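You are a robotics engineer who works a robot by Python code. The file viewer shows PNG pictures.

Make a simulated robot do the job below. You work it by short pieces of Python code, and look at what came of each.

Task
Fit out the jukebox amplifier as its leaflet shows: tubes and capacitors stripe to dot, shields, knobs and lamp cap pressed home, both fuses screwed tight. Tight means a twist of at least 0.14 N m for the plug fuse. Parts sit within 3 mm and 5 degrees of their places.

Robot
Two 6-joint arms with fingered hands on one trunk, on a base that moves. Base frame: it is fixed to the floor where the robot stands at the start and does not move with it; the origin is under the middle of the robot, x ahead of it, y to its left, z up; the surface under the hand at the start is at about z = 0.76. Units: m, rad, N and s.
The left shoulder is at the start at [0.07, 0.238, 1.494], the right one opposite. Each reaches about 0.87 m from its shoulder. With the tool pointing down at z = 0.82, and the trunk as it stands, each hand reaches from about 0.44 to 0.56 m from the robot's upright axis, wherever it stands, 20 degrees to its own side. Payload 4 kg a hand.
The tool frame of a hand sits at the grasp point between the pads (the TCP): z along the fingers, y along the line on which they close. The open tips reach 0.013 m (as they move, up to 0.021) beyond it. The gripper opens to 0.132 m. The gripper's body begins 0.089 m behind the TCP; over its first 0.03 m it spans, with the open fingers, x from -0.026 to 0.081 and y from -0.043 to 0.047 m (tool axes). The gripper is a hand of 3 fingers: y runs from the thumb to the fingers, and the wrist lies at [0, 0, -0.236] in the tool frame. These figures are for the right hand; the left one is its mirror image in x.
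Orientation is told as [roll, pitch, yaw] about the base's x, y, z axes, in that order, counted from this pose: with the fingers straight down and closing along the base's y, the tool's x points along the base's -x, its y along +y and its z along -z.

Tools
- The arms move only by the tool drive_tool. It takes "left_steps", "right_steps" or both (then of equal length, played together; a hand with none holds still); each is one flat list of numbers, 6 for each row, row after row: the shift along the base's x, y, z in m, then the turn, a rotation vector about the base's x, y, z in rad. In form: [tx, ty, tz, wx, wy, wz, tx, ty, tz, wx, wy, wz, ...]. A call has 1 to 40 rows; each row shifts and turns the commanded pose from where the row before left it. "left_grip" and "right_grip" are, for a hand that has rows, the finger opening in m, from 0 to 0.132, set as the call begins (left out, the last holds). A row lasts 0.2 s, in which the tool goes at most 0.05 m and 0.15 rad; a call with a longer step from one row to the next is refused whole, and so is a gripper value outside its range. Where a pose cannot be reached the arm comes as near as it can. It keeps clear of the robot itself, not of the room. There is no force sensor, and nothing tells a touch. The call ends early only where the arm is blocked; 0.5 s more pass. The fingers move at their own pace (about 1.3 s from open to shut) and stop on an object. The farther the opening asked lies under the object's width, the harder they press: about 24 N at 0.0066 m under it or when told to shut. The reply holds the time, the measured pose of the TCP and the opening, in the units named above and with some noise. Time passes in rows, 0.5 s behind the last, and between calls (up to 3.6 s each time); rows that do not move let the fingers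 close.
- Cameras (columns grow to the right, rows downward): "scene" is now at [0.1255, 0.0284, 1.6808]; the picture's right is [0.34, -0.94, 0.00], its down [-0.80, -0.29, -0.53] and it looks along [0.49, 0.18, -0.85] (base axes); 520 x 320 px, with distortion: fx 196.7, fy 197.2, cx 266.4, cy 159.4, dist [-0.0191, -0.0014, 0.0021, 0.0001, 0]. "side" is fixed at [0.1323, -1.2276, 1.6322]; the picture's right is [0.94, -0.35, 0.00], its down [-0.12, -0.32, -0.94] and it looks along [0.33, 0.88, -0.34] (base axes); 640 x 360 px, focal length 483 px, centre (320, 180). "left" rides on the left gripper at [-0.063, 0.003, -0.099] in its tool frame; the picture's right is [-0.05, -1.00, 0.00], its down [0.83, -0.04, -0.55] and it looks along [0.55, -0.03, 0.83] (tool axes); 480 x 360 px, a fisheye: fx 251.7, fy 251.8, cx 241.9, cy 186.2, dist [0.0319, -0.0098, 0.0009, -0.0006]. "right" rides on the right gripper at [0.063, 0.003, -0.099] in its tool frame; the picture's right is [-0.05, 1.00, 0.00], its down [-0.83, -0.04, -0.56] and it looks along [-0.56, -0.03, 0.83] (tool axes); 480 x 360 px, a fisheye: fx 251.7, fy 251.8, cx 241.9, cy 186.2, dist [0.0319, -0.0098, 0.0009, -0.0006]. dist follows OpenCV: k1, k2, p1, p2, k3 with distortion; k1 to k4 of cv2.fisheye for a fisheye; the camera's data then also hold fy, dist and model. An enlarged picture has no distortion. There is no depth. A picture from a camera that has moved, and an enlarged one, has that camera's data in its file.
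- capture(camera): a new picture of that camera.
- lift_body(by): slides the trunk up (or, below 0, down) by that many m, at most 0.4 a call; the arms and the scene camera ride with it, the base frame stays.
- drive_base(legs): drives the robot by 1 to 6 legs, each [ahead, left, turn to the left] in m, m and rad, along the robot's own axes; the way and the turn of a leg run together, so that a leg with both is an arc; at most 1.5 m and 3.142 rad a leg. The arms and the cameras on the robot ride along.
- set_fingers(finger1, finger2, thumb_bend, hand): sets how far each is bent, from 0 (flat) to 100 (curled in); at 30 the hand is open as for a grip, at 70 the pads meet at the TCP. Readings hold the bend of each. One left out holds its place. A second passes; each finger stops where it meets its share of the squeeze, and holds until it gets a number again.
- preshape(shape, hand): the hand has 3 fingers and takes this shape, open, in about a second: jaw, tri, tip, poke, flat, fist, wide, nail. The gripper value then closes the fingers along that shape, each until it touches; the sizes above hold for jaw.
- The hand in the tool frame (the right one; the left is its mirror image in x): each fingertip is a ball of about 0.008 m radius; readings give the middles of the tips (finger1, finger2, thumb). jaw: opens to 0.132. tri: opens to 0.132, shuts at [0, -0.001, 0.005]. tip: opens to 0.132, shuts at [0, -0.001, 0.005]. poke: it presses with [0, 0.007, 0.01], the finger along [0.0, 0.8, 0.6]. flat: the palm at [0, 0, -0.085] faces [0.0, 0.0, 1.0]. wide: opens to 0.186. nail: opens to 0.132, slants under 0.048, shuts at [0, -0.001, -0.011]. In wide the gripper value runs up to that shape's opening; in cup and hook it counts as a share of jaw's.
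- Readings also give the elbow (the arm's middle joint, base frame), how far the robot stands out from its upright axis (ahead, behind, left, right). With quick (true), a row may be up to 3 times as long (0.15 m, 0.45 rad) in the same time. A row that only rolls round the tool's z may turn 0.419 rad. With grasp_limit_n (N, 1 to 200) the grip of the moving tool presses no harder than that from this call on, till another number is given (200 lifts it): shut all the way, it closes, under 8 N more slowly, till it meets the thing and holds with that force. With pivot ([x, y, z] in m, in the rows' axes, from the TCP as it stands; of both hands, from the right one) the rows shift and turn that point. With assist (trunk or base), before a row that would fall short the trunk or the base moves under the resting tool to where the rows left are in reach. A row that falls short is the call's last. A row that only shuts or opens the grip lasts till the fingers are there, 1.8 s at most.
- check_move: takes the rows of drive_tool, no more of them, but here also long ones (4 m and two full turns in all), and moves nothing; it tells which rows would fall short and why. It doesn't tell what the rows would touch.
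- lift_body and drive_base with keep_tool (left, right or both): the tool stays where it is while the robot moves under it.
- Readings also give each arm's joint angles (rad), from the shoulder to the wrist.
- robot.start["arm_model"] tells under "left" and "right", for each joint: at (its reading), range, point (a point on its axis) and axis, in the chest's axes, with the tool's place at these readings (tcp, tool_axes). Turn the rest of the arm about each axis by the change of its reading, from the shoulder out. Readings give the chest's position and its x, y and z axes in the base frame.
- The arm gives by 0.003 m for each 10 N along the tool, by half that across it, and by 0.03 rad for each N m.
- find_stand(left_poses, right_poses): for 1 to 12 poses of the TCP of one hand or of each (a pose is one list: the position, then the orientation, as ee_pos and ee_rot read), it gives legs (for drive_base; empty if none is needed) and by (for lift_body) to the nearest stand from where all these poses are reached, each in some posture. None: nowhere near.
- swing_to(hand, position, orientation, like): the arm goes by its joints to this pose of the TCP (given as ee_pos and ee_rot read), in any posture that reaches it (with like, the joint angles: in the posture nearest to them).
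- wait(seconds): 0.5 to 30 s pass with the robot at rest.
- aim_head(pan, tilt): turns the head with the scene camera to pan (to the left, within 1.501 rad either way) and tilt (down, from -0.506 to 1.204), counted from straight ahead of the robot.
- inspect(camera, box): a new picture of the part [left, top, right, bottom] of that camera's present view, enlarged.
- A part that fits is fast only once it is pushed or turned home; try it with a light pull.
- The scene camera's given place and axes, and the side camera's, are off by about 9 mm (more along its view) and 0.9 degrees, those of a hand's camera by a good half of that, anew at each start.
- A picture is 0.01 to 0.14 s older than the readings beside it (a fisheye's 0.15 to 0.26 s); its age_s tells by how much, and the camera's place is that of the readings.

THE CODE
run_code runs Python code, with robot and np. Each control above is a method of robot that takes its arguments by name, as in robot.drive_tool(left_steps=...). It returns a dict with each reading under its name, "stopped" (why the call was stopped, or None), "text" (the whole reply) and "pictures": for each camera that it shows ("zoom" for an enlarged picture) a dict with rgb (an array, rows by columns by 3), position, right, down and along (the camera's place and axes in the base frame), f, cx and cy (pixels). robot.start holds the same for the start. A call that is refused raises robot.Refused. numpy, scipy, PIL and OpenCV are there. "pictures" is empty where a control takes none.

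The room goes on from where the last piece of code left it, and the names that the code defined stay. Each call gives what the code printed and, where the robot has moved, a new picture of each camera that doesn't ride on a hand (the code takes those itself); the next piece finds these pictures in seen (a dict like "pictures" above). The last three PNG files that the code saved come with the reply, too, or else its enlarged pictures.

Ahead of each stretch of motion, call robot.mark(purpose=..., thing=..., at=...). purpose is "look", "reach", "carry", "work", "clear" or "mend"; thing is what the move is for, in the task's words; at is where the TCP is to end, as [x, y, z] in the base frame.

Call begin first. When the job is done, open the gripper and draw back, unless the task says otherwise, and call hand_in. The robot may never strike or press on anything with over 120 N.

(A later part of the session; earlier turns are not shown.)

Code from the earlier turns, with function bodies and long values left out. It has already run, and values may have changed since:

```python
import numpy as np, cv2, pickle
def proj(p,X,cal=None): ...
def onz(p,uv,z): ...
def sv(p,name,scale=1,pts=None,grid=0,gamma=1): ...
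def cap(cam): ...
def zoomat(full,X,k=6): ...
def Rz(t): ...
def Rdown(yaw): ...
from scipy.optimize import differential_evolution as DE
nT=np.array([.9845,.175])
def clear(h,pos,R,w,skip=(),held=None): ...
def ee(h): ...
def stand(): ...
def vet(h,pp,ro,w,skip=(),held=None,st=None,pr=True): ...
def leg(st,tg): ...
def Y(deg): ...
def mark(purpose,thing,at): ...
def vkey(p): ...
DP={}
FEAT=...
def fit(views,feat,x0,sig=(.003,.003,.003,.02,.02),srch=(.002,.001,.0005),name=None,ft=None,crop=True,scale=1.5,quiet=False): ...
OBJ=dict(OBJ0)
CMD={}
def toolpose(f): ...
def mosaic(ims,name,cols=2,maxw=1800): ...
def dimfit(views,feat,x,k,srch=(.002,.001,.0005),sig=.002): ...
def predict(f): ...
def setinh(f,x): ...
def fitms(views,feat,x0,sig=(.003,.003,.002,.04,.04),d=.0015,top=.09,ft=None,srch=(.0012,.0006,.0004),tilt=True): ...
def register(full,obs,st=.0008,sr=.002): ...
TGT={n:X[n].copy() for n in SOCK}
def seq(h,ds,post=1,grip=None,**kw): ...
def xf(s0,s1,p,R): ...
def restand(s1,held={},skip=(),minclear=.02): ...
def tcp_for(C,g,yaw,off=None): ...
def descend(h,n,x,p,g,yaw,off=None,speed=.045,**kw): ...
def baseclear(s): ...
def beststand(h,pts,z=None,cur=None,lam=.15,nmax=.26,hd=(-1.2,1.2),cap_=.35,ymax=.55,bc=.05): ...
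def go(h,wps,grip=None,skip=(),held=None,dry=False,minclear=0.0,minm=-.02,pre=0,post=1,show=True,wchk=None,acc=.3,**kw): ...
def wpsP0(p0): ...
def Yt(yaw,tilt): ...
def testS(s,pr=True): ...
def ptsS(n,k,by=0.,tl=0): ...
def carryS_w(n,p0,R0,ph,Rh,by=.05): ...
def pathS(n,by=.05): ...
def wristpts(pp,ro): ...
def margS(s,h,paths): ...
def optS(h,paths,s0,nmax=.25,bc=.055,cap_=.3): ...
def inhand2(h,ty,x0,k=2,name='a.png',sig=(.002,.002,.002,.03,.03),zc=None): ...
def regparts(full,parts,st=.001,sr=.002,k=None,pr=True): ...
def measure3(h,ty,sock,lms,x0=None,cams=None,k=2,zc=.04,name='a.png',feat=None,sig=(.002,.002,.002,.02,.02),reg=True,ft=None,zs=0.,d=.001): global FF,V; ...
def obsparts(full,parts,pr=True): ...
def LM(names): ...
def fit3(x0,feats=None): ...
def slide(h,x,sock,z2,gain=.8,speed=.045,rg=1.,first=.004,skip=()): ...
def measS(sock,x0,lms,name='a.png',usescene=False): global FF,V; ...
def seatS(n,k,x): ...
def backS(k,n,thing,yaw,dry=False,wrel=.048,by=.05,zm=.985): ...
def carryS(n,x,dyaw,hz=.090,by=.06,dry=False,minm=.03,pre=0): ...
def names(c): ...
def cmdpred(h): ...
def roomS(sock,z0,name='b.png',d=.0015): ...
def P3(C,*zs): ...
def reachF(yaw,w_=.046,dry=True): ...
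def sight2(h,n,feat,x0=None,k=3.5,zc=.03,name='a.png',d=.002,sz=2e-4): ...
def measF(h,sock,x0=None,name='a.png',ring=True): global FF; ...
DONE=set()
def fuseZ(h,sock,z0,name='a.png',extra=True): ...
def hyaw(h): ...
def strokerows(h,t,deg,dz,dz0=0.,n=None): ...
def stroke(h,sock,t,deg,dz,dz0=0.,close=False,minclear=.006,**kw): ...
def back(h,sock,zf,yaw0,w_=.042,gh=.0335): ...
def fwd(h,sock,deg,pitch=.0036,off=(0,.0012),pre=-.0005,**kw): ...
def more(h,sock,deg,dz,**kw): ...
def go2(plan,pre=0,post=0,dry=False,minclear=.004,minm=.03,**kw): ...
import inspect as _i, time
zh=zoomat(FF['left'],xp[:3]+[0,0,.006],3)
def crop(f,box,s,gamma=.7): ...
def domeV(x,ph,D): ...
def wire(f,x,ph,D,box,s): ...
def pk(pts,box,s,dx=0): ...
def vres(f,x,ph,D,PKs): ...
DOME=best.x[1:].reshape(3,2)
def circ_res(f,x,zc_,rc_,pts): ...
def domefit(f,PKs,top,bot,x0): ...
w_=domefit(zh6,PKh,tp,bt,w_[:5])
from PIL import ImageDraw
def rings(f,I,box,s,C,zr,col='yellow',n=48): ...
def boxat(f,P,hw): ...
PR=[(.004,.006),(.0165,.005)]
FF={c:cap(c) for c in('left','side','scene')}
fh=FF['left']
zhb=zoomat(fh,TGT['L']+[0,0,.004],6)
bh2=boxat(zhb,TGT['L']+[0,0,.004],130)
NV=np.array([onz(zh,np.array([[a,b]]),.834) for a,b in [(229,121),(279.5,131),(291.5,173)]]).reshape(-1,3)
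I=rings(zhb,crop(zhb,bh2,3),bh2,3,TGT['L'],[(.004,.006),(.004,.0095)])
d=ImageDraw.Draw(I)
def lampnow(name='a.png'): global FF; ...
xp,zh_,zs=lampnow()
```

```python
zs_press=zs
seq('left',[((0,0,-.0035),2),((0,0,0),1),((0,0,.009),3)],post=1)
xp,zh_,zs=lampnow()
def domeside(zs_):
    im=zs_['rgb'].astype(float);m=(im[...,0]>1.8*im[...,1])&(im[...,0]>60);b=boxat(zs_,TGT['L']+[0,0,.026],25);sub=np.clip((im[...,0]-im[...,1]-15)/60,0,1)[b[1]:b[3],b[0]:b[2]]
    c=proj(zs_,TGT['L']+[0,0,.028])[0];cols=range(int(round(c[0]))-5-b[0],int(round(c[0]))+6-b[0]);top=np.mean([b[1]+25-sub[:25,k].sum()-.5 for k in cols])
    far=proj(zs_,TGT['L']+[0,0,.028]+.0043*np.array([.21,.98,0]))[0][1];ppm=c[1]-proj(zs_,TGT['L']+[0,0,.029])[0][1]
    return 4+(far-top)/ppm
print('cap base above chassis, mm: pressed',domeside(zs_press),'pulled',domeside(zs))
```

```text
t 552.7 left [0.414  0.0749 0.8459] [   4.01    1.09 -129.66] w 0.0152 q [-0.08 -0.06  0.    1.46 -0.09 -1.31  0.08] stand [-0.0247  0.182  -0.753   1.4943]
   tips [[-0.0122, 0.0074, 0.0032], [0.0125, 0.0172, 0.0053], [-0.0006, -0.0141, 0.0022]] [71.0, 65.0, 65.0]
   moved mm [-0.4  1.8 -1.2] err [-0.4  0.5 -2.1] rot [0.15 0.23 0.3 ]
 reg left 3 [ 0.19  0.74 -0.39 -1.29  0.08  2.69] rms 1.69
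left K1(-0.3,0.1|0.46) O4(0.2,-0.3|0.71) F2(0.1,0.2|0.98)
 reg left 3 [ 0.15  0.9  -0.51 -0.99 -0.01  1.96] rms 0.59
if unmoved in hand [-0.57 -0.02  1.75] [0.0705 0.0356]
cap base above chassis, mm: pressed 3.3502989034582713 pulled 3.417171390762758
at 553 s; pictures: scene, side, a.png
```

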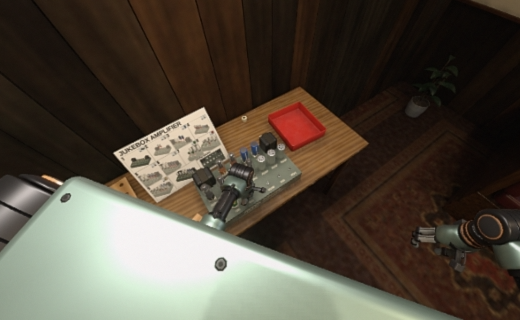

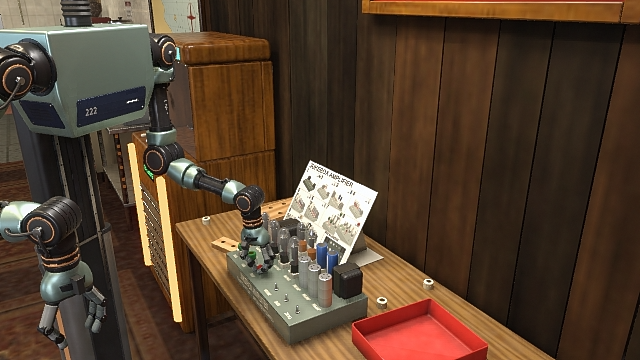

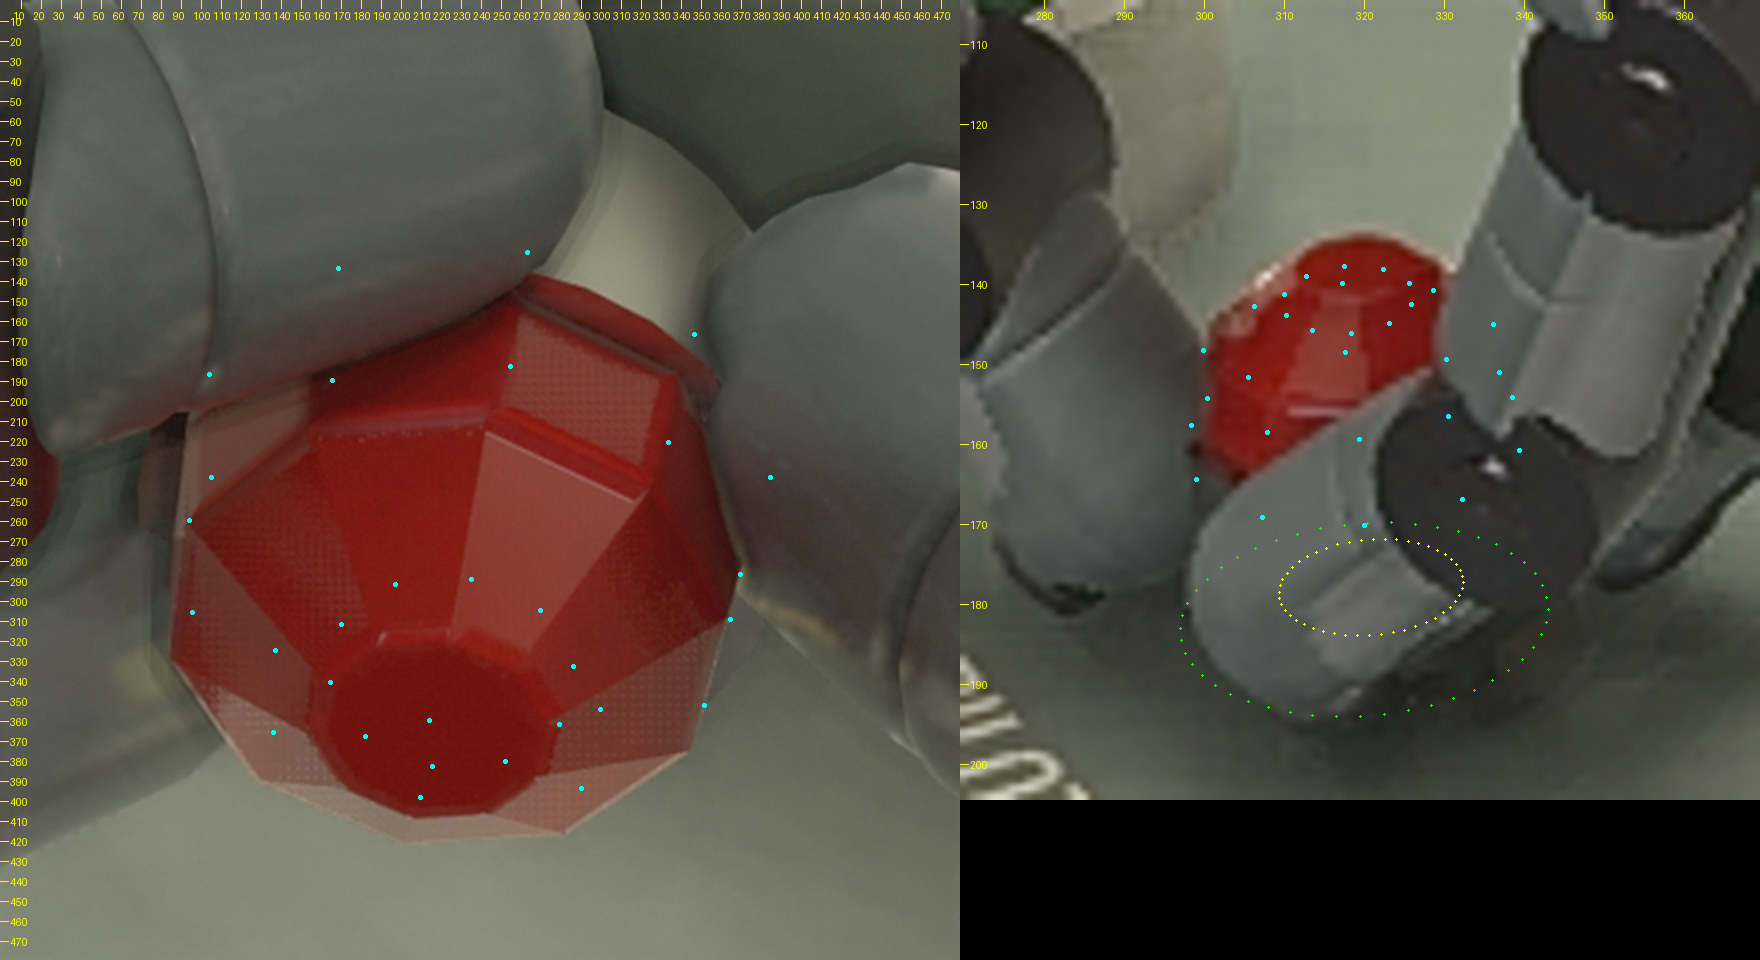

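```python
OBJ.pop('lamp');OBJ['iL']=('L',TGT['L']+[0,0,.0035]);DONE.add('L')
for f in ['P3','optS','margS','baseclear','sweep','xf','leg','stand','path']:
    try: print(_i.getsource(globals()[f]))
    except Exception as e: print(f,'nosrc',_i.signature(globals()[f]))
kL,kR1,kR2=[OBJ[k][1] for k in('knobL','knobR1','knobR2')]
def PP(C,*zs): return [np.r_[C[:2],z_] for z_ in zs]
s0=stand();print(s0)
for nm,pts in dict(kL=PP(kL,.779,.82),K1=PP(TGT['K1'],.847,.89),K2=PP(TGT['K2'],.847,.89),K3=PP(TGT['K3'],.847,.89)).items():
    for h in('left','right'): print(nm,h,ARM[h].solve(s0,np.array(pts),Rdown(0))[1].round(2))
t0=time.time()
print('L kL K1',beststand('left',PP(kL,.779,.82)+PP(TGT['K1'],.847,.89),cur=s0,hd=(-1.9,.5)))
for h in('left','right'):
    print(h,'R1 K2',beststand(h,PP(kR1,.779,.82,.95)+PP(TGT['K2'],.847,.89),hd=(-1.9,1.9)))
    print(h,'R2 K3',beststand(h,PP(kR2,.779,.82)+PP(TGT['K3'],.847,.89),hd=(-1.9,1.9)))
    print(h,'all',beststand(h,PP(kR1,.779,.82)+PP(kR2,.779,.82)+PP(TGT['K3'],.847,.89)+PP(TGT['K2'],.847,.89),hd=(-1.9,1.9)))
print(time.time()-t0)
```

```text
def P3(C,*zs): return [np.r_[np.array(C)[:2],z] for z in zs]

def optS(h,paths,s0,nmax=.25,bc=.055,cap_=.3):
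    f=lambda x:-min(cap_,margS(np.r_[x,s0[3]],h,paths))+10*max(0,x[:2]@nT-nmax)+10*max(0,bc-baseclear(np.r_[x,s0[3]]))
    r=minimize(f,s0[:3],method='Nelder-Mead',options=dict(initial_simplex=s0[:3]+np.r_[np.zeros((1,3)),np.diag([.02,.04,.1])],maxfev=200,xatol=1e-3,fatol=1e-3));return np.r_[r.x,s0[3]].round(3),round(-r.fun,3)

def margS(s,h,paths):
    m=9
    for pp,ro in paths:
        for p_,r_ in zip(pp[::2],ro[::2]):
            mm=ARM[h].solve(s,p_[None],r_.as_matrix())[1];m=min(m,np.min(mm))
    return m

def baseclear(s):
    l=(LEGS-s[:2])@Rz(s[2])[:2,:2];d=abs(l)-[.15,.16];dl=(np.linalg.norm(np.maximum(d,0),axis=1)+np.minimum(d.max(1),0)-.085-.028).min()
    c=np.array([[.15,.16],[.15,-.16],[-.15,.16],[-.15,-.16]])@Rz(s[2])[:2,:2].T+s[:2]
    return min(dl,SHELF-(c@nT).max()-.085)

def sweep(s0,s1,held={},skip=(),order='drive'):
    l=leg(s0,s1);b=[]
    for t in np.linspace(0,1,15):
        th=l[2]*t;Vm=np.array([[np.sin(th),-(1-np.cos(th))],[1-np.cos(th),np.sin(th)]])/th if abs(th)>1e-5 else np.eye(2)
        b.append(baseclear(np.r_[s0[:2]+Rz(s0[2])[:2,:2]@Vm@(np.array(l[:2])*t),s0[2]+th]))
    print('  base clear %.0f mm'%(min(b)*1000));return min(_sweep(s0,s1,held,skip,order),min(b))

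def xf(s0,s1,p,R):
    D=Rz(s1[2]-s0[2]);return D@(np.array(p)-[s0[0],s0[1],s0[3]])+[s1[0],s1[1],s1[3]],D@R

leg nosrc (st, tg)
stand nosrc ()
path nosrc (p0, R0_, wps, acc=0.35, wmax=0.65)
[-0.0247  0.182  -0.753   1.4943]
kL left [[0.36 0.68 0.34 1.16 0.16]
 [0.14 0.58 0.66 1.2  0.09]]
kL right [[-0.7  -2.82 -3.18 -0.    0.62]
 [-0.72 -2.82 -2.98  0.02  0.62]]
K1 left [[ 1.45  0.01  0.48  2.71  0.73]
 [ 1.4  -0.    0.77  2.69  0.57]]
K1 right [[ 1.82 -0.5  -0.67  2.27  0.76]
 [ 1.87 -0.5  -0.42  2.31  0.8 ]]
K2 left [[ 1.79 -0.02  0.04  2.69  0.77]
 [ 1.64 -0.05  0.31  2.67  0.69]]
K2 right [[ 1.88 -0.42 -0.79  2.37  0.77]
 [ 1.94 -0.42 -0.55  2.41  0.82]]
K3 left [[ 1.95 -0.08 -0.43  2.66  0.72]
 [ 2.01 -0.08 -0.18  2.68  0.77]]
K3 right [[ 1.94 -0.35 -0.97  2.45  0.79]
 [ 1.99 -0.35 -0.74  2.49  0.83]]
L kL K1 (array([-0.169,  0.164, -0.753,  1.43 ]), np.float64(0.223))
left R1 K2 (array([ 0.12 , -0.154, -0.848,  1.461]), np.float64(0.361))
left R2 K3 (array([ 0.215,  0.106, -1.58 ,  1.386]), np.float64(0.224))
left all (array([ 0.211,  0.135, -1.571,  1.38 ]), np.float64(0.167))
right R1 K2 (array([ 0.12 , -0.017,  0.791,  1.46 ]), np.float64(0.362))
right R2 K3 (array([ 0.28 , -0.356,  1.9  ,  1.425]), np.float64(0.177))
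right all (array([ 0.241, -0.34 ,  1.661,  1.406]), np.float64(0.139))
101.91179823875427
at 553 s; pictures: none, as the robot has not moved
```

```python
ptsAll=PP(kR1,.779,.82)+PP(kR2,.779,.82)+PP(TGT['K3'],.847,.89)+PP(TGT['K2'],.847,.89)+PP(TGT['K1'],.847,.89)
sA=np.array([0.211,0.135,-1.571,1.38])
print(ARM['left'].solve(sA,np.array(ptsAll),Rdown(0))[1].round(2))
print(ARM['left'].solve(sA,np.array([[.55,-.24,.92],[.62,-.25,.92],[.70,-.22,.92],[.74,-.13,.92],[.74,-.13,.88],[.62,-.124,.96],[.55,-.13,.97],[.85,-.12,.88],[.38,0,.92],[.36,-.05,.92]]),Rdown(0))[1].round(2))
r_=beststand('left',ptsAll,hd=(-1.9,-1.2));print(r_)
print(ARM['left'].solve(r_[0],np.array(ptsAll),Rdown(0))[1].round(2),baseclear(r_[0]),r_[0][:2]@nT)
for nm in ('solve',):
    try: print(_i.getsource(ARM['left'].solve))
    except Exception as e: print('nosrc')
print(robot.start['arm_model']['left'])
```

```text
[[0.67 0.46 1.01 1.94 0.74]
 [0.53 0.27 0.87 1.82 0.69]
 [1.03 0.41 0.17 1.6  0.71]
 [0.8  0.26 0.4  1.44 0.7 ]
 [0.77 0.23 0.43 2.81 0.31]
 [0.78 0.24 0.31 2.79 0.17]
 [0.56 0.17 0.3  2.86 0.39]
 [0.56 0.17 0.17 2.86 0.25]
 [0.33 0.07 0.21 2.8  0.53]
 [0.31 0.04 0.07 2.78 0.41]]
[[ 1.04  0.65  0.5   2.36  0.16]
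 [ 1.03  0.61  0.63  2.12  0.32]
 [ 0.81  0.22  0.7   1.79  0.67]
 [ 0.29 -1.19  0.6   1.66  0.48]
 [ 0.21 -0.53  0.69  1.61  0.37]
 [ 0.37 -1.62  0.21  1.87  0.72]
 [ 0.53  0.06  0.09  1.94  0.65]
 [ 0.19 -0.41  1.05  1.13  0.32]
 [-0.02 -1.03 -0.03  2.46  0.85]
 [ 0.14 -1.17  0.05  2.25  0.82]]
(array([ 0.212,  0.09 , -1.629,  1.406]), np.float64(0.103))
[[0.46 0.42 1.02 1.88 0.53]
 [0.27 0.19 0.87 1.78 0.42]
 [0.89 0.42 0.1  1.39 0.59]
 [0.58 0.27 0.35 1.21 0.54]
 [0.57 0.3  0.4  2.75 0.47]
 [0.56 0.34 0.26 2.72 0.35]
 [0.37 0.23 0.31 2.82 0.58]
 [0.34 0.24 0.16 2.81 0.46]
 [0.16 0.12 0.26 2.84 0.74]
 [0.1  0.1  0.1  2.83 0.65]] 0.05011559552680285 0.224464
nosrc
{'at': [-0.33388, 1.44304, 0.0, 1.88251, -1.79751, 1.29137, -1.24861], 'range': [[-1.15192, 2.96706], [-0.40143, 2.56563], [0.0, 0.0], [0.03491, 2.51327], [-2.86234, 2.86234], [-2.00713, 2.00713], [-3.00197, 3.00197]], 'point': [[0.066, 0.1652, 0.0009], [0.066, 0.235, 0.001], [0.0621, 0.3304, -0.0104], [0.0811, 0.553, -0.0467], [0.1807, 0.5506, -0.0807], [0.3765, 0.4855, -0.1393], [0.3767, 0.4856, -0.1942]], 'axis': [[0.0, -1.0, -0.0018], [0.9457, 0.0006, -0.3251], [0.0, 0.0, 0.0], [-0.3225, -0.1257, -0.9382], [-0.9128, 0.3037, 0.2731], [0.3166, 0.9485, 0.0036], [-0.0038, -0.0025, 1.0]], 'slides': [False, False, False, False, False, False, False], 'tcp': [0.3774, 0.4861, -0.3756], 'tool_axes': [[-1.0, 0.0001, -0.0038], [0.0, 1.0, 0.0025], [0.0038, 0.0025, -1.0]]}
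at 553 s; pictures: none, as the robot has not moved
```

```python
way=[[.735,-.19,.85],[.70,-.23,.885],[.62,-.25,.89],[.52,-.26,.89],[.44,-.21,.90],[.42,-.1,.90],[.40,-.03,.90]]
ptsA=PP(kR1,.779,.82)+PP(TGT['K2'],.847,.89)+PP(TGT['K1'],.847,.89)+way
ptsB=PP(kR2,.779,.82)+PP(TGT['K3'],.847,.89)+[[.86,-.15,.84],[.78,-.21,.86]]+way[1:5]
def fAB(x):
    mA=ARM['left'].solve(np.r_[x[:3],x[3]],np.array(ptsA),Rdown(0))[1].min();mB=ARM['left'].solve(np.r_[x[:3],x[4]],np.array(ptsB),Rdown(0))[1].min()
    return -min(mA,mB,.3)-.1*min(mA,.3)+10*max(0,x[:2]@nT-.26)+10*max(0,.05-baseclear(np.r_[x[:3],x[3]]))
r_=DE(fAB,[(.1,.3),(-.1,.3),(-1.9,-1.1),(1.35,1.495),(1.3,1.495)],seed=1,maxiter=70,popsize=12,tol=1e-4,polish=False);xAB=r_.x;print(xAB.round(3),r_.fun)
print(ARM['left'].solve(xAB[:4],np.array(ptsA),Rdown(0))[1].round(2));print(ARM['left'].solve(np.r_[xAB[:3],xAB[4]],np.array(ptsB),Rdown(0))[1].round(2))
s1=np.array([0.12,-0.154,-0.848,1.461]);print(ARM['left'].solve(s1,np.array(ptsA),Rdown(0))[1].round(2))
```

```text
[ 0.162  0.015 -1.412  1.495  1.361] -0.10704433618076532
[[0.93 0.73 0.44 2.02 0.57]
 [0.79 0.63 0.77 1.99 0.63]
 [0.42 0.28 0.63 2.77 0.85]
 [0.36 0.3  0.46 2.76 0.75]
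 [0.25 0.27 0.59 2.79 0.72]
 [0.17 0.3  0.42 2.78 0.81]
 [0.89 0.64 0.88 2.06 0.78]
 [0.91 0.66 1.09 2.14 0.78]
 [0.9  0.69 0.91 2.34 0.65]
 [0.89 0.4  0.78 2.63 0.54]
 [0.69 0.16 0.58 2.86 0.53]
 [0.34 0.15 0.42 2.85 0.72]
 [0.13 0.1  0.38 2.82 0.81]]
[[1.12 0.38 0.1  1.6  0.75]
 [0.85 0.24 0.31 1.41 0.74]
 [0.51 0.38 0.23 2.69 0.37]
 [0.52 0.45 0.1  2.63 0.25]
 [0.62 0.11 0.89 1.42 0.67]
 [0.67 0.13 0.96 1.63 0.79]
 [0.64 0.11 0.68 1.74 0.84]
 [0.8  0.44 0.51 2.02 0.5 ]
 [0.89 0.58 0.37 2.45 0.17]
 [0.7  0.16 0.16 2.85 0.1 ]]
[[ 1.3   0.63  0.37  2.35  0.8 ]
 [ 1.2   0.69  0.67  2.31  0.78]
 [ 0.43  0.38  0.52  2.7   0.74]
 [ 0.38  0.43  0.36  2.67  0.64]
 [ 0.25  0.55  0.5   2.6   0.8 ]
 [ 0.17  0.66  0.34  2.57  0.85]
 [ 1.28  0.61  0.8   2.41  0.65]
 [ 1.25  0.54  1.11  2.49  0.49]
 [ 1.11  0.39  0.88  2.64  0.41]
 [ 0.92  0.13  0.68  2.82  0.39]
 [ 0.63 -0.02  0.44  2.7   0.46]
 [ 0.32  0.3   0.3   2.77  0.63]
 [ 0.09  0.53  0.27  2.67  0.85]]
at 553 s; pictures: none, as the robot has not moved
```

```python
Fn={c:cap(c) for c in('side','scene')}
ZK={k:zoomat(Fn['side'],OBJ[k][1]+[0,0,.012],6) for k in('knobL','knobR1','knobR2')}
ims=[]
for k,z_ in ZK.items():
    b=boxat(z_,OBJ[k][1]+[0,0,.012],55);ims.append(rings(z_,crop(z_,b,5,.9),b,5,OBJ[k][1],[(0,.016),(.024,.016),(.024,.0088)],n=24))
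for k in('knobR1','knobR2'):
    z_=zoomat(Fn['scene'],OBJ[k][1]+[0,0,.012],6);b=boxat(z_,OBJ[k][1]+[0,0,.012],55);ims.append(rings(z_,crop(z_,b,5,.9),b,5,OBJ[k][1],[(0,.016),(.024,.016),(.024,.0088)],n=24))
mosaic(ims,'a.png',3)
```

```text
at 553 s; pictures: a.png
```

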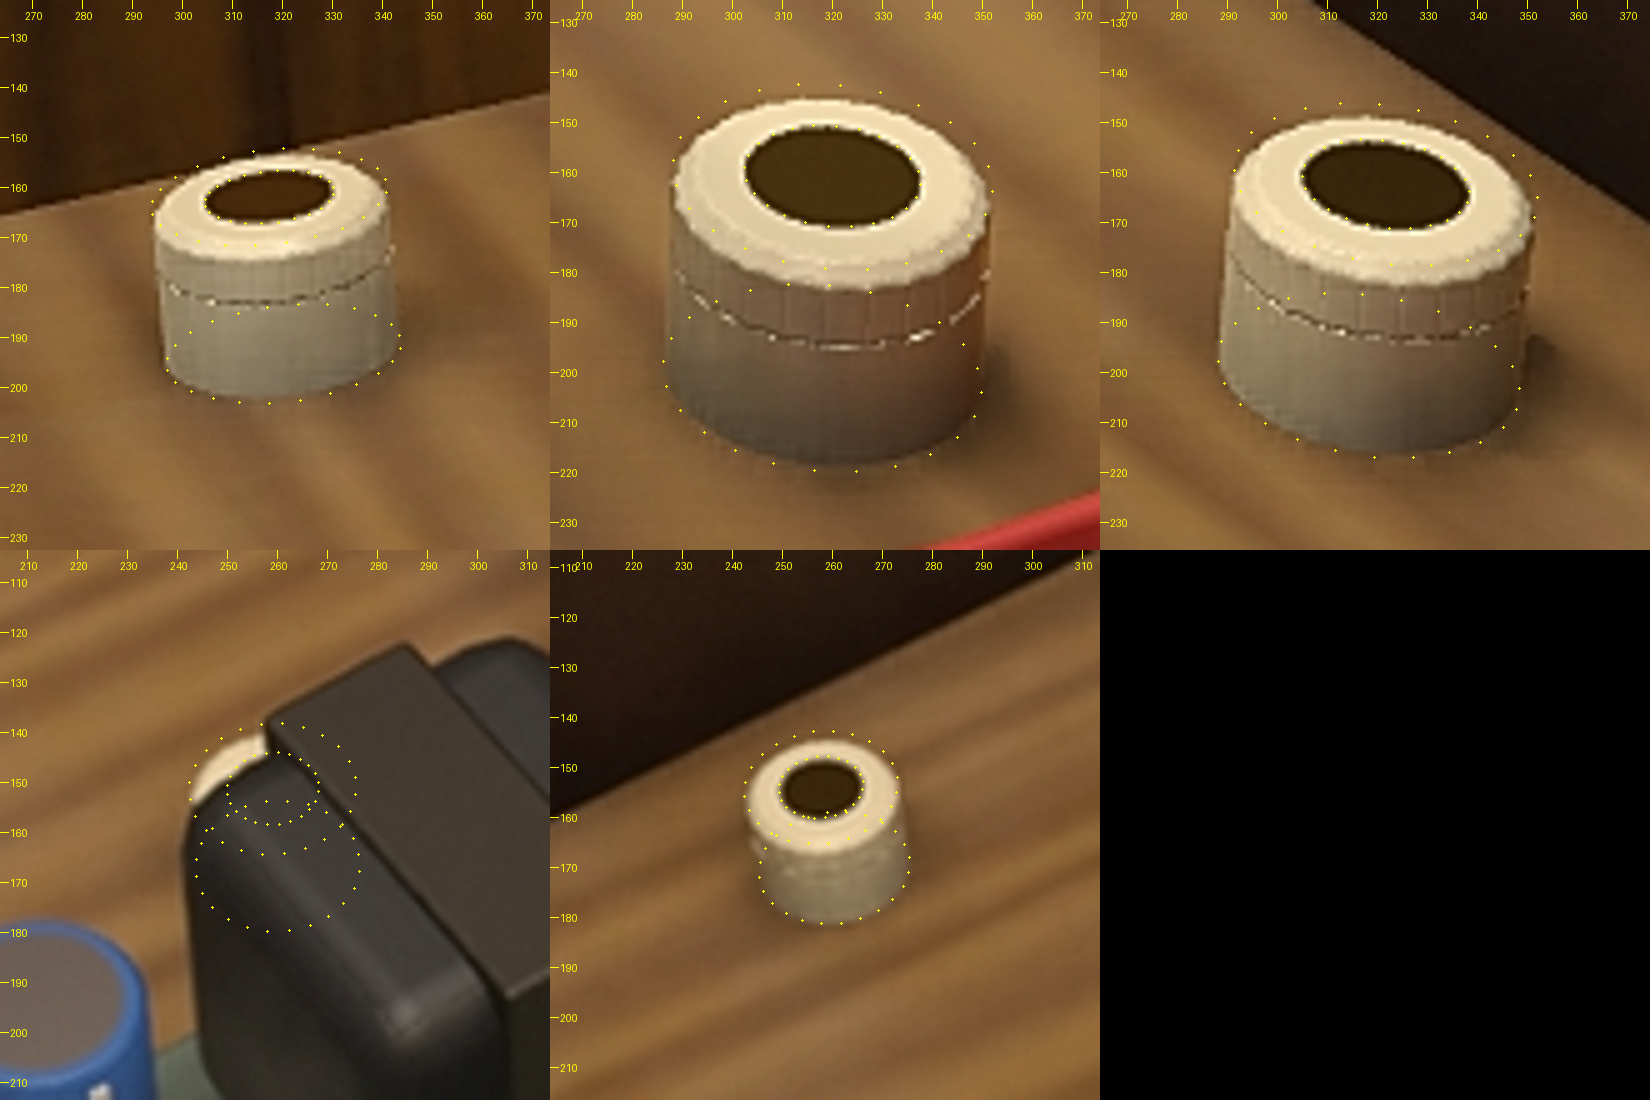

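```python
ftK=[('c',.024,.0088,'all'),('c',.0003,.0158,'low'),('s',.003,.02,.016,.016)]
Vk=list(ZK.values());xk=[fit([z_],ftK,np.r_[OBJ[k][1],0,0],sig=(.003,.003,1e-4,1e-4,1e-4),srch=(.001,.0005),quiet=True)[0] for k,z_ in ZK.items()]
for i in (2,0,1): ftK[i]=dimfit(Vk,ftK,xk,i,srch=(.0008,.0005))
print(xk)
OFFK=(.0003,.0016)
sv_=dict(OBJ)
for k in('K1','K2','K3'):
    row=[]
    for yaw in range(-260,-69,10):
        a=clear('left',tcp_for(TGT[k],.019,yaw,OFFK),Y(yaw),.044,('s'+k,'chassis'));row.append('%d:%.0f%s'%(yaw,a[0]*1000,a[1]))
    print(k,' '.join(row));OBJ['i'+k]=('K',TGT[k]+[0,0,.004])
OBJ.clear();OBJ.update(sv_)
for k in('knobL','knobR1','knobR2'):
    row=[]
    for yaw in range(-300,-29,15):
        a=clear('left',tcp_for(OBJ[k][1],.017,yaw,OFFK),Y(yaw),.05,(k,'table'));row.append('%d:%.0f%s'%(yaw,a[0]*1000,a[1]))
    print(k,' '.join(row))
print({k:TGT[k] for k in TGT if k[0] in 'PS'})
```

```text
('s', 0.003, 0.02, 0.016, 0.016) -> [0.0161 0.0159] inl 0.87 70
('c', 0.024, 0.0088, 'all') -> [0.0238 0.0087] inl 1.0 74
('c', 0.0003, 0.0158, 'low') -> [0.0006 0.016 ] inl 0.99 74
[array([ 0.3258,  0.6517,  0.7595, -0.    ,  0.    ]), array([ 0.7408, -0.1296,  0.7595,  0.    ,  0.    ]), array([ 0.9297, -0.09  ,  0.7595, -0.    ,  0.    ])]
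K1 -260:8iS1 -250:13iO4 -240:9iO4 -230:9iO4 -220:13iO4 -210:19iO4 -200:16sK2 -190:14sK2 -180:14sK2 -170:17sK2 -160:14sK2 -150:14sK2 -140:15sK2 -130:14iS1 -120:8iS1 -110:5iS1 -100:6iS1 -90:6iS1 -80:5iS1 -70:7iS1
K2 -260:3iS2 -250:9iS2 -240:11iS1 -230:10iS1 -220:13iS1 -210:17iK1 -200:10iK1 -190:4iK1 -180:0iK1 -170:-1iK1 -160:-0iK1 -150:4iK1 -140:10iK1 -130:17iS2 -120:9iS2 -110:5iS2 -100:3iS2 -90:6iS2 -80:3iS2 -70:4iS2
K3 -260:1iS3 -250:5iS3 -240:12iS3 -230:14iS2 -220:15iS2 -210:17iK2 -200:10iK2 -190:4iK2 -180:0iK2 -170:-1iK2 -160:-0iK2 -150:4iK2 -140:10iK2 -130:17iK2 -120:12iS3 -110:6iS3 -100:2iS3 -90:3iS3 -80:4iS3 -70:2iS3
knobL -300:129rack -285:121rack -270:117rack -255:119rack -240:125rack -225:135rack -210:143rack2 -195:137rack2 -180:134rack2 -165:135rack2 -150:134rack2 -135:131rack -120:123rack -105:119rack -90:120rack -75:119rack -60:121rack -45:127rack -30:136rack
knobR1 -300:2chassis -285:-3chassis -270:-4chassis -255:-4chassis -240:-4chassis -225:-1chassis -210:7tr2 -195:-2tr2 -180:-8tr2 -165:-8tr2 -150:2tr2 -135:18chassis -120:7chassis -105:-1chassis -90:-5chassis -75:-6chassis -60:-3chassis -45:9chassis -30:24chassis
knobR2 -300:4wall -285:4wall -270:-0wall -255:-1wall -240:2wall -225:9wall -210:15wall -195:15wall -180:15wall -165:16wall -150:16wall -135:15wall -120:7wall -105:2wall -90:1wall -75:1wall -60:1wall -45:4wall -30:-6wall
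{'P1': array([ 0.5265, -0.0401,  0.8464]), 'P2': array([ 0.5371, -0.0961,  0.8464]), 'P3': array([ 0.5478, -0.1521,  0.8464]), 'S1': array([ 0.5265, -0.0401,  0.83  ]), 'S2': array([ 0.5371, -0.0961,  0.83  ]), 'S3': array([ 0.5478, -0.1521,  0.83  ])}
at 553 s; pictures: none, as the robot has not moved
```

```python
FEAT['Kn']=[('c',.0238,.0087,'all'),('c',.0005,.016,'low'),('s',.003,.02,.016,.016)];FEAT['Kt']=FEAT['Kn'][:1]
for k,x in zip(ZK,xk): OBJ[k]=('K',x[:3].copy())
p0=CMD['left'][0];tg=tcp_for(OBJ['knobL'][1],.017,-130,OFFK)
wps=[(p0+[0,0,.035],None,.09,.008),(np.array([.37,.12,.915]),Y(-130),.2,.03),(np.array([.335,.30,.89]),None,.25,.08),(np.array([.325,.56,.83]),None,.25,.05),(tg+[0,0,.038],None,.15)]
pp,ro=go('left',wps,grip=.05,skip=('sL','iL','chassis'),dry=True)
m_,c_=vet('left',pp[3:],ro[3:],.05,());assert c_>.008 and m_>.05
mark('clear','lamp cap',p0+[0,0,.035])
seq('left',[((0,0,0),2)],post=0,grip=.05)
mark('reach','knob',tg)
go('left',wps,skip=('sL','iL','chassis'),minclear=.008,post=2,minm=.05)
xK,pK,RK_,fK,tK=sight2('left','knobL',FEAT['Kn'],k=3.5,zc=.012)
zl=zoomat(seen['side'] if False else cap('side'),TGT['L']+[0,0,.015],6);print('lamp base mm',domeside(zl));b=boxat(zl,TGT['L']+[0,0,.015],45)
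rings(zl,crop(zl,b,7),b,7,TGT['L']+[0,0,.004],[(0,.012),(.0135,.012)],n=24).save('b.png')
```

```text
rows 19 margins [0.08 0.1  0.53 1.19 0.08 2.03] clear 18.0 mm iF1 row 7
rows 16 margins [0.08 0.1  0.53 1.19 0.08 2.03] clear 18.0 mm iF1 row 4
t 554.3 left [0.4138 0.0742 0.847 ] [   4.18    1.09 -129.72] w 0.0501 q [-0.08 -0.06  0.    1.46 -0.09 -1.31  0.07] stand [-0.0247  0.182  -0.753   1.4946]
   tips [[-0.0118, 0.0331, 0.0049], [0.0125, 0.0329, 0.0052], [-0.0003, -0.034, 0.0036]] [55.0, 55.0, 55.0]
   moved mm [-0.2 -0.7  1.1] err [-0.6 -0.2 -1. ] rot [0.04 0.1  0.24]
rows 19 margins [0.08 0.1  0.53 1.19 0.08 2.03] clear 18.0 mm iF1 row 7
t 559.2 left [0.3229 0.6517 0.8134] [   0.06   -0.29 -129.83] w 0.0501 q [-0.99  0.76  0.    1.09  1.67 -0.39 -0.95] stand [-0.0247  0.182  -0.753   1.4932]
   tips [[-0.0117, 0.0328, 0.0058], [0.0125, 0.0329, 0.0052], [-0.0003, -0.034, 0.0036]] [55.0, 55.0, 55.0]
   err mm [-1.5 -0.8 -1.1] rot deg [-0.26  0.14  0.17]
fit [0.3258 0.651  0.7597] tilt deg [ 0. -0.] sd [0.05 0.06 0.19] [0.01 0.01] [('left', 66, 0.8)]
part in tool [ 1.18  3.21 55.77] tool [0.3228 0.6523 0.8154] cmd [0.3244 0.6525 0.8145]
lamp base mm 4.172649760851199
at 559 s; pictures: scene, side, a.png, b.png
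```

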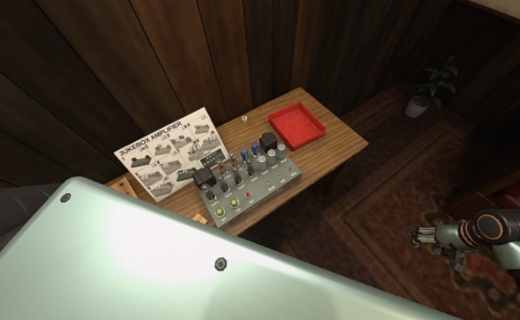

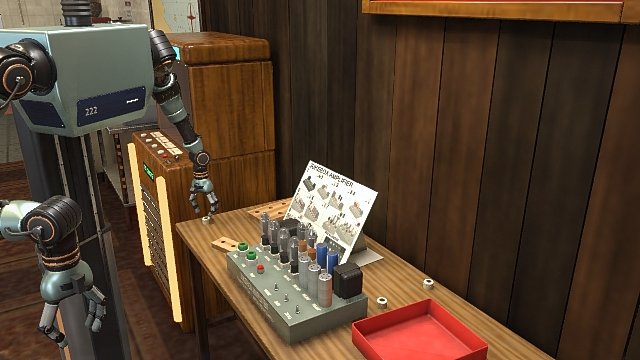

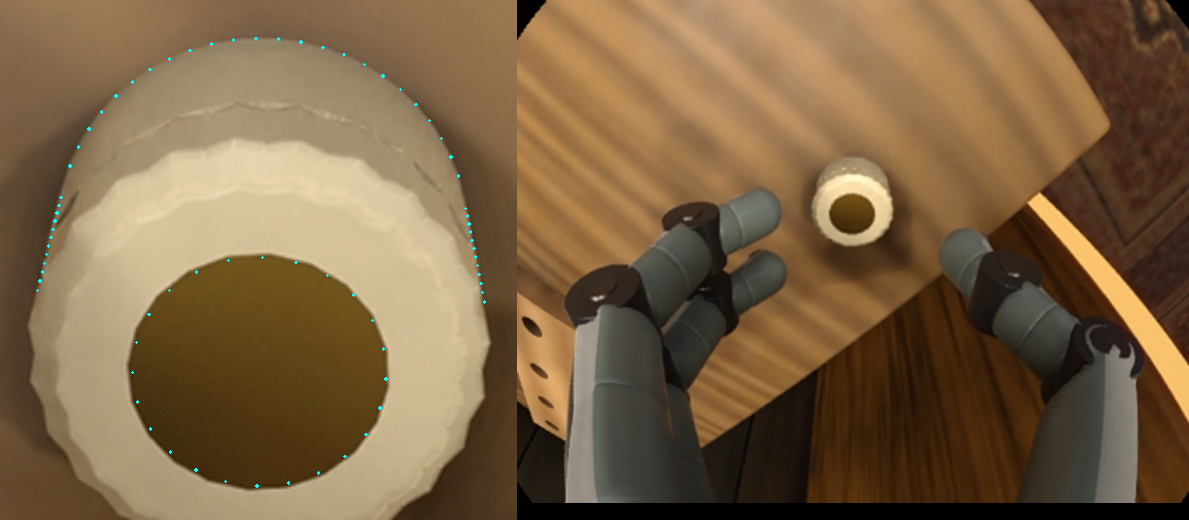

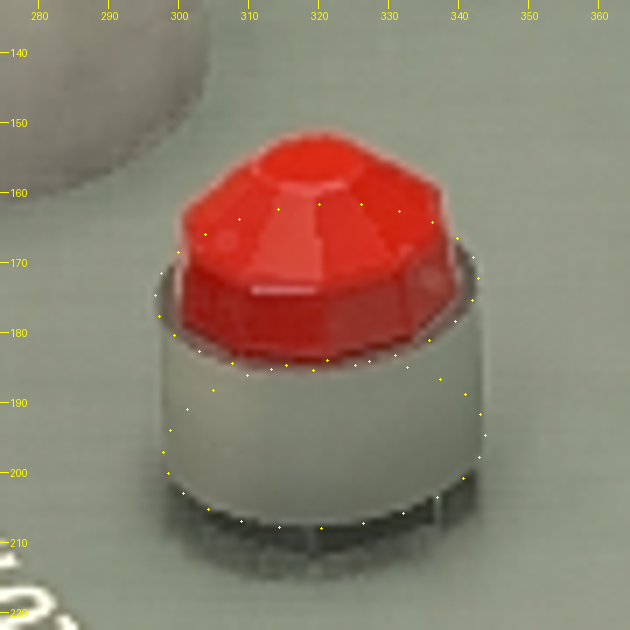

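```python
zK=zoomat(fK,xK[:3]+[0,0,.012],3.5);FEAT['Kn'][0]=dimfit([zK],FEAT['Kn'],[xK],0,srch=(.0006,.0004));FEAT['Kt']=FEAT['Kn'][:1]
OBJ['knobL']=('K',xK[:3].copy())
descend('left','knobL',xK,pK,.017,-130,off=OFFK,speed=.06)
xK2,pK2,_,fK2,tK2=sight2('left','knobL',FEAT['Kn'],k=2.5,zc=.012,sz=.002)
```

```text
('c', 0.0238, 0.0087, 'all') -> [0.0238 0.0089] inl 1.0 26
rows 5 margins [0.17 0.59 0.32 1.15 0.09 1.82] clear 2.7 mm table row 5
t 560.7 left [0.3253 0.6519 0.7742] [   0.17   -0.29 -129.83] w 0.0501 q [-0.77  0.66  0.    0.82  1.72 -0.46 -1.18] stand [-0.0247  0.182  -0.753   1.4932]
   tips [[-0.0117, 0.0328, 0.0058], [0.0125, 0.0329, 0.0052], [-0.0003, -0.034, 0.0036]] [55.0, 55.0, 55.0]
   err mm [-0.7 -0.1 -1.5] rot deg [-0.33  0.05  0.17]
fit [0.3246 0.6521 0.759 ] tilt deg [ 0. -0.] sd [0.07 0.09 0.19] [0.01 0.01] [('left', 72, 1.0)]
part in tool [-0.58  0.85 15.64] tool [0.3244 0.6532 0.7746] cmd [0.326  0.652  0.7757]
at 561 s; pictures: scene, side, a.png
```

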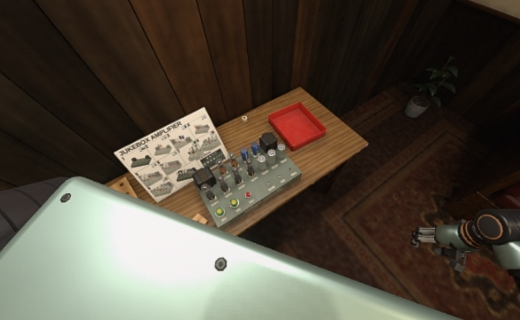

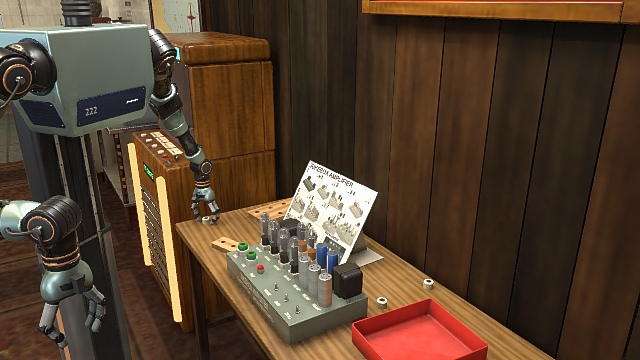

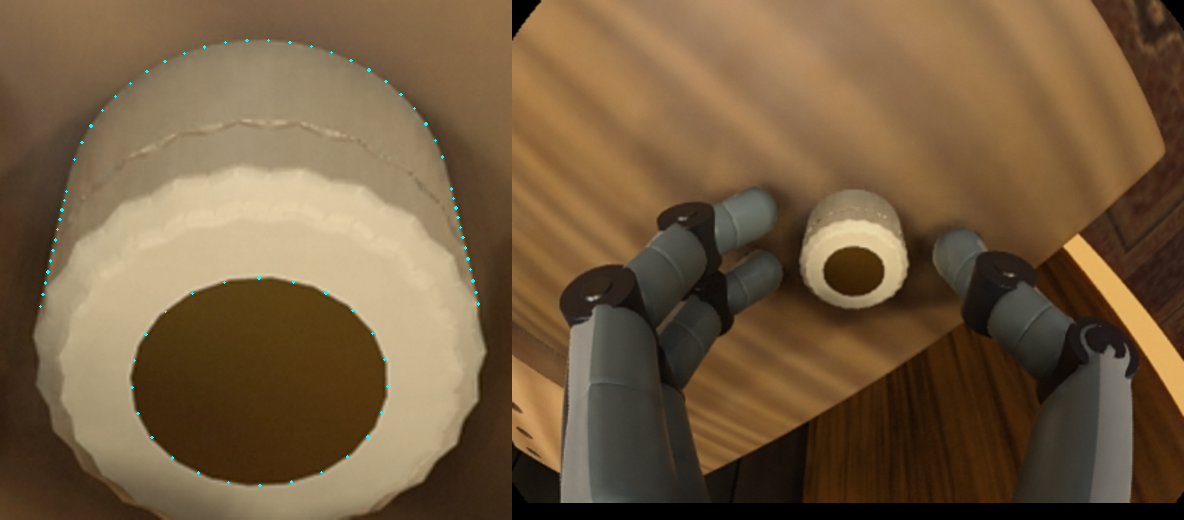

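```python
def closeK(t,want=(.0003,.0016,.0165),gain=.7):
    d=CMD['left'][1]@(gain*(t-np.array(want)))
    seq('left',[(d,1),((0,0,0),4)],post=0,grip=0.0)
    f=cap('left');p,R=toolpose(f);xg=np.r_[p+R@np.array(want),0,0];z=zoomat(f,xg[:3]+[0,0,.012],2.5)
    xh,ims=fitms([z],FEAT['Kn'][:2],xg,sig=(.002,.002,.002,.03,.03),d=.001,top=.024,srch=(.001,.0006,.0004));setinh(f,xh);mosaic(ims+[sv(z,None,1.2)],'a.png',2);return xh
xh=closeK(tK2)
# plan the carry and the base move
sK=np.array([.162,.015,-1.412,stand()[3]]);s0=stand()
for tgt in ([.40,-.03,.90],[.41,-.035,.89],[.38,-.05,.91],[.36,-.08,.91]):
    pc,Rc=xf(sK,s0,np.array(tgt),Y(-130));print(tgt,'-> now',pc.round(3),ARM['left'].solve(s0,pc[None],Rc)[1].round(2))
```

```text
t 562.2 left [0.325  0.6521 0.7742] [   0.17   -0.29 -129.83] w 0.0227 q [-0.78  0.66  0.    0.82  1.72 -0.46 -1.18] stand [-0.0247  0.182  -0.753   1.4931]
   tips [[-0.0115, 0.0199, 0.0047], [0.0123, 0.0173, 0.0053], [0.0, -0.0219, 0.0052]] [63.0, 64.0, 62.0]
   moved mm [-0.3  0.2  0. ] err [-0.2  0.2 -2.1] rot [-0.33  0.05  0.17]
fit [0.3238 0.6532 0.7582] tilt deg [-0.03  0.09] sd [0.1  0.12 0.28] [0.31 0.29] [('left', 48, 1.0)]
in hand [-0.26 -0.05 16.33] [-0.11  0.08]
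[0.4, -0.03, 0.9] -> now [0.191 0.292 0.9  ] [[0.12 0.1  0.37 2.82 0.81]]
[0.41, -0.035, 0.89] -> now [0.202 0.294 0.89 ] [[0.16 0.15 0.41 2.85 0.81]]
[0.38, -0.05, 0.91] -> now [0.187 0.264 0.91 ] [[ 0.15 -0.04  0.35  2.74  0.85]]
[0.36, -0.08, 0.91] -> now [0.19  0.228 0.91 ] [[ 0.22 -0.18  0.37  2.64  0.81]]
at 562 s; pictures: scene, side, a.png
```

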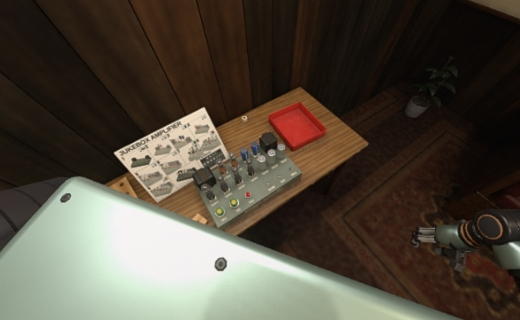

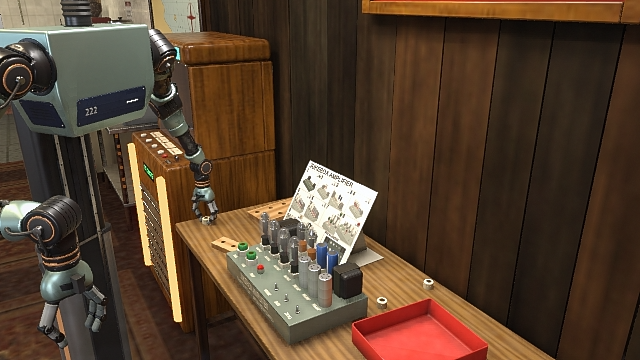

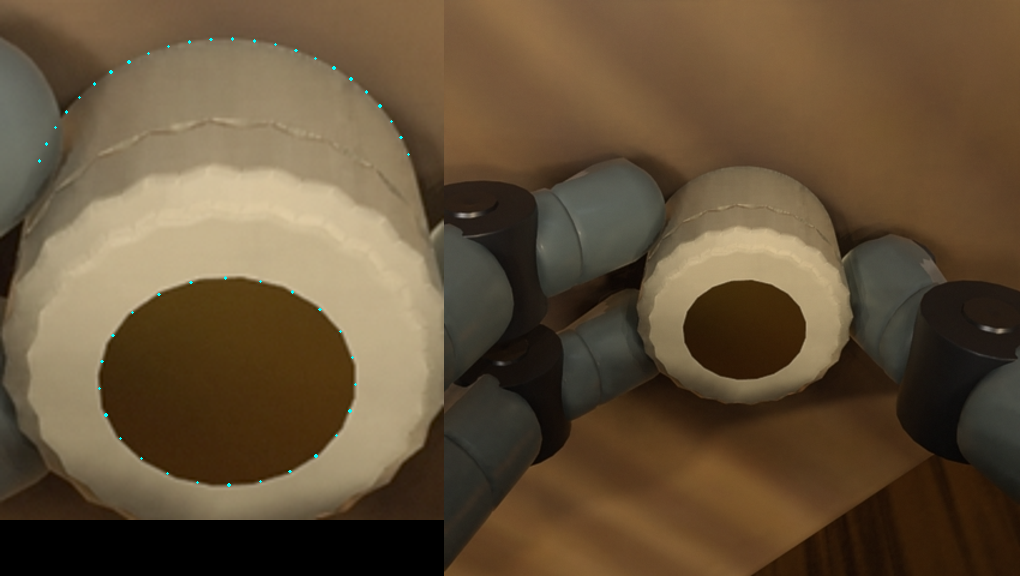

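```python
HK=('K',.0163-.008)
for tgt in ([.40,-.03,.895],[.41,-.035,.89],[.39,-.02,.885],[.41,-.06,.89],[.38,0,.885],[.40,0,.89],[.42,-.08,.89]):
    pc,Rc=xf(sK,s0,np.array(tgt),Y(-130));m=ARM['left'].solve(s0,pc[None],Rc)[1].round(2)
    l=leg(s0,sK);cs=[]
    for t_ in np.linspace(.05,1,20):
        th=l[2]*t_;Vm=np.array([[np.sin(th),-(1-np.cos(th))],[1-np.cos(th),np.sin(th)]])/th
        st_=np.r_[s0[:2]+Rz(s0[2])[:2,:2]@Vm@(np.array(l[:2])*t_),s0[2]+th,s0[3]];pq,Rq=xf(s0,st_,pc,Rc);cs.append(clear('left',pq,Rq,.023,('knobL',),HK))
    ce=min(clear('left',np.array(tgt)+[a,b,0],Y(-130),.023,('knobL',),HK) for a,b in[(.025,0),(.02,.02),(.02,-.02),(0,.025)])
    print(tgt,pc.round(3),m,min(cs),ce)
print(leg(s0,sK),baseclear(sK),sK[:2]@nT)
```

```text
[0.4, -0.03, 0.895] [0.191 0.292 0.895] [[0.13 0.1  0.39 2.82 0.8 ]] (np.float64(0.03045931953843998), 'iF2') (np.float64(0.024955649567847862), 'sK1')
[0.41, -0.035, 0.89] [0.202 0.294 0.89 ] [[0.16 0.15 0.41 2.85 0.81]] (np.float64(0.021467298836910308), 'iF2') (np.float64(0.018700119282316144), 'sK1')
[0.39, -0.02, 0.885] [0.177 0.294 0.885] [[0.12 0.06 0.43 2.8  0.75]] (np.float64(0.029048008391890215), 'sK1') (np.float64(0.021102380173797577), 'sK1')
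[0.41, -0.06, 0.89] [0.217 0.275 0.89 ] [[0.23 0.13 0.42 2.84 0.83]] (np.float64(0.02486486686519742), 'iF2') (np.float64(0.01940191934549894), 'sK1')
[0.38, 0, 0.885] [0.157 0.304 0.885] [[0.06 0.03 0.44 2.78 0.69]] (np.float64(0.03304356685399295), 'iL') (np.float64(0.024076243167992485), 'sK1')
[0.4, 0, 0.89] [0.173 0.316 0.89 ] [[0.06 0.13 0.41 2.84 0.71]] (np.float64(0.0215596879876712), 'iF2') (np.float64(0.02345708106882494), 'iO4')
[0.42, -0.08, 0.89] [0.237 0.265 0.89 ] [[0.29 0.17 0.43 2.86 0.78]] (np.float64(0.019413412431465632), 'iF2') (np.float64(0.019422512959673434), 'sK2')
[0.23937642339044884, 0.08812359253661237, -0.6589999999999999] 0.14035231544859672 0.162114
at 562 s; pictures: none, as the robot has not moved
```

```python
pc,Rc=xf(sK,s0,np.array([.40,-.03,.895]),Y(-130));p0=CMD['left'][0]
wps=[(p0+[0,0,.025],None,.08,.008),(np.array([.27,.48,.835]),Y(-112),.22,.06),(pc,Rc,.22)]
pp,ro=go('left',wps,skip=('knobL','table'),held=HK,dry=True)
mark('carry','knob',tcp_for(TGT['K1'],.0205,-130,(0,0)))
go('left',wps,skip=('knobL','table'),held=HK,minclear=.01,minm=.04,post=0)
restand(sK,held={'left':HK},skip=('knobL',),minclear=.015)
f=cap('left');xq=predict(f);z=zoomat(f,xq[:3]+[0,0,.012],2.5)
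xh,ims=fitms([z],FEAT['Kn'][:2],xq,sig=(.002,.002,.002,.03,.03),d=.001,top=.024,srch=(.001,.0006,.0004));setinh(f,xh);mosaic(ims+[sv(f,None,1.6)],'a.png',2)
```

```text
rows 14 margins [0.06 0.1  0.33 1.15 0.08 1.83] clear 60.9 mm rack2 row 7
rows 14 margins [0.06 0.1  0.33 1.15 0.08 1.83] clear 60.9 mm rack2 row 7
t 566.0 left [0.188  0.2924 0.8929] [ -0.23  -0.11 -92.19] w 0.0231 q [-1.01 -0.06  0.    2.11 -0.03 -1.1   0.68] stand [-0.0247  0.182  -0.753   1.4947]
   tips [[-0.0128, 0.0184, 0.0059], [0.0123, 0.0173, 0.0053], [-0.0007, -0.0192, 0.0033]] [64.0, 64.0, 63.0]
   err mm [-3.   0.2 -2.1] rot deg [-0.11  0.23  0.05]
  base clear 140 mm
  sweep left 31 mm sK1
  sweep right 263 mm table
stand [ 0.16    0.0191 -1.426   1.4942] wanted [ 0.162   0.015  -1.412   1.4931]
t 568.4 left [ 0.3937 -0.0285  0.8949] [  -0.06   -0.11 -130.58] w 0.023 q [-1.01 -0.06  0.    2.12 -0.03 -1.1   0.68] stand [ 0.16    0.0191 -1.426   1.4942]
   tips [[-0.0128, 0.0184, 0.0059], [0.0123, 0.0173, 0.0053], [-0.0007, -0.0192, 0.0033]] [64.0, 64.0, 63.0]
t 568.4 right [-0.1812 -0.3904  1.0381] [  0.4   -0.17 -91.16] w 0.0428 q [-0.24  0.83  0.    2.    0.81 -1.63 -1.09] stand [ 0.16    0.0191 -1.426   1.4942]
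   tips [[0.012, 0.0301, 0.0048], [-0.0116, 0.0301, 0.0044], [0.0001, -0.0314, 0.0052]] [56.0, 57.0, 57.0]
fit [ 0.3942 -0.0292  0.88  ] tilt deg [2.42 1.68] sd [0.1  0.16 0.29] [0.35 0.32] [('left', 42, 1.0)]
in hand [ 0.01  0.94 14.84] [-0.84  2.62]
at 568 s; pictures: scene, side, a.png
```

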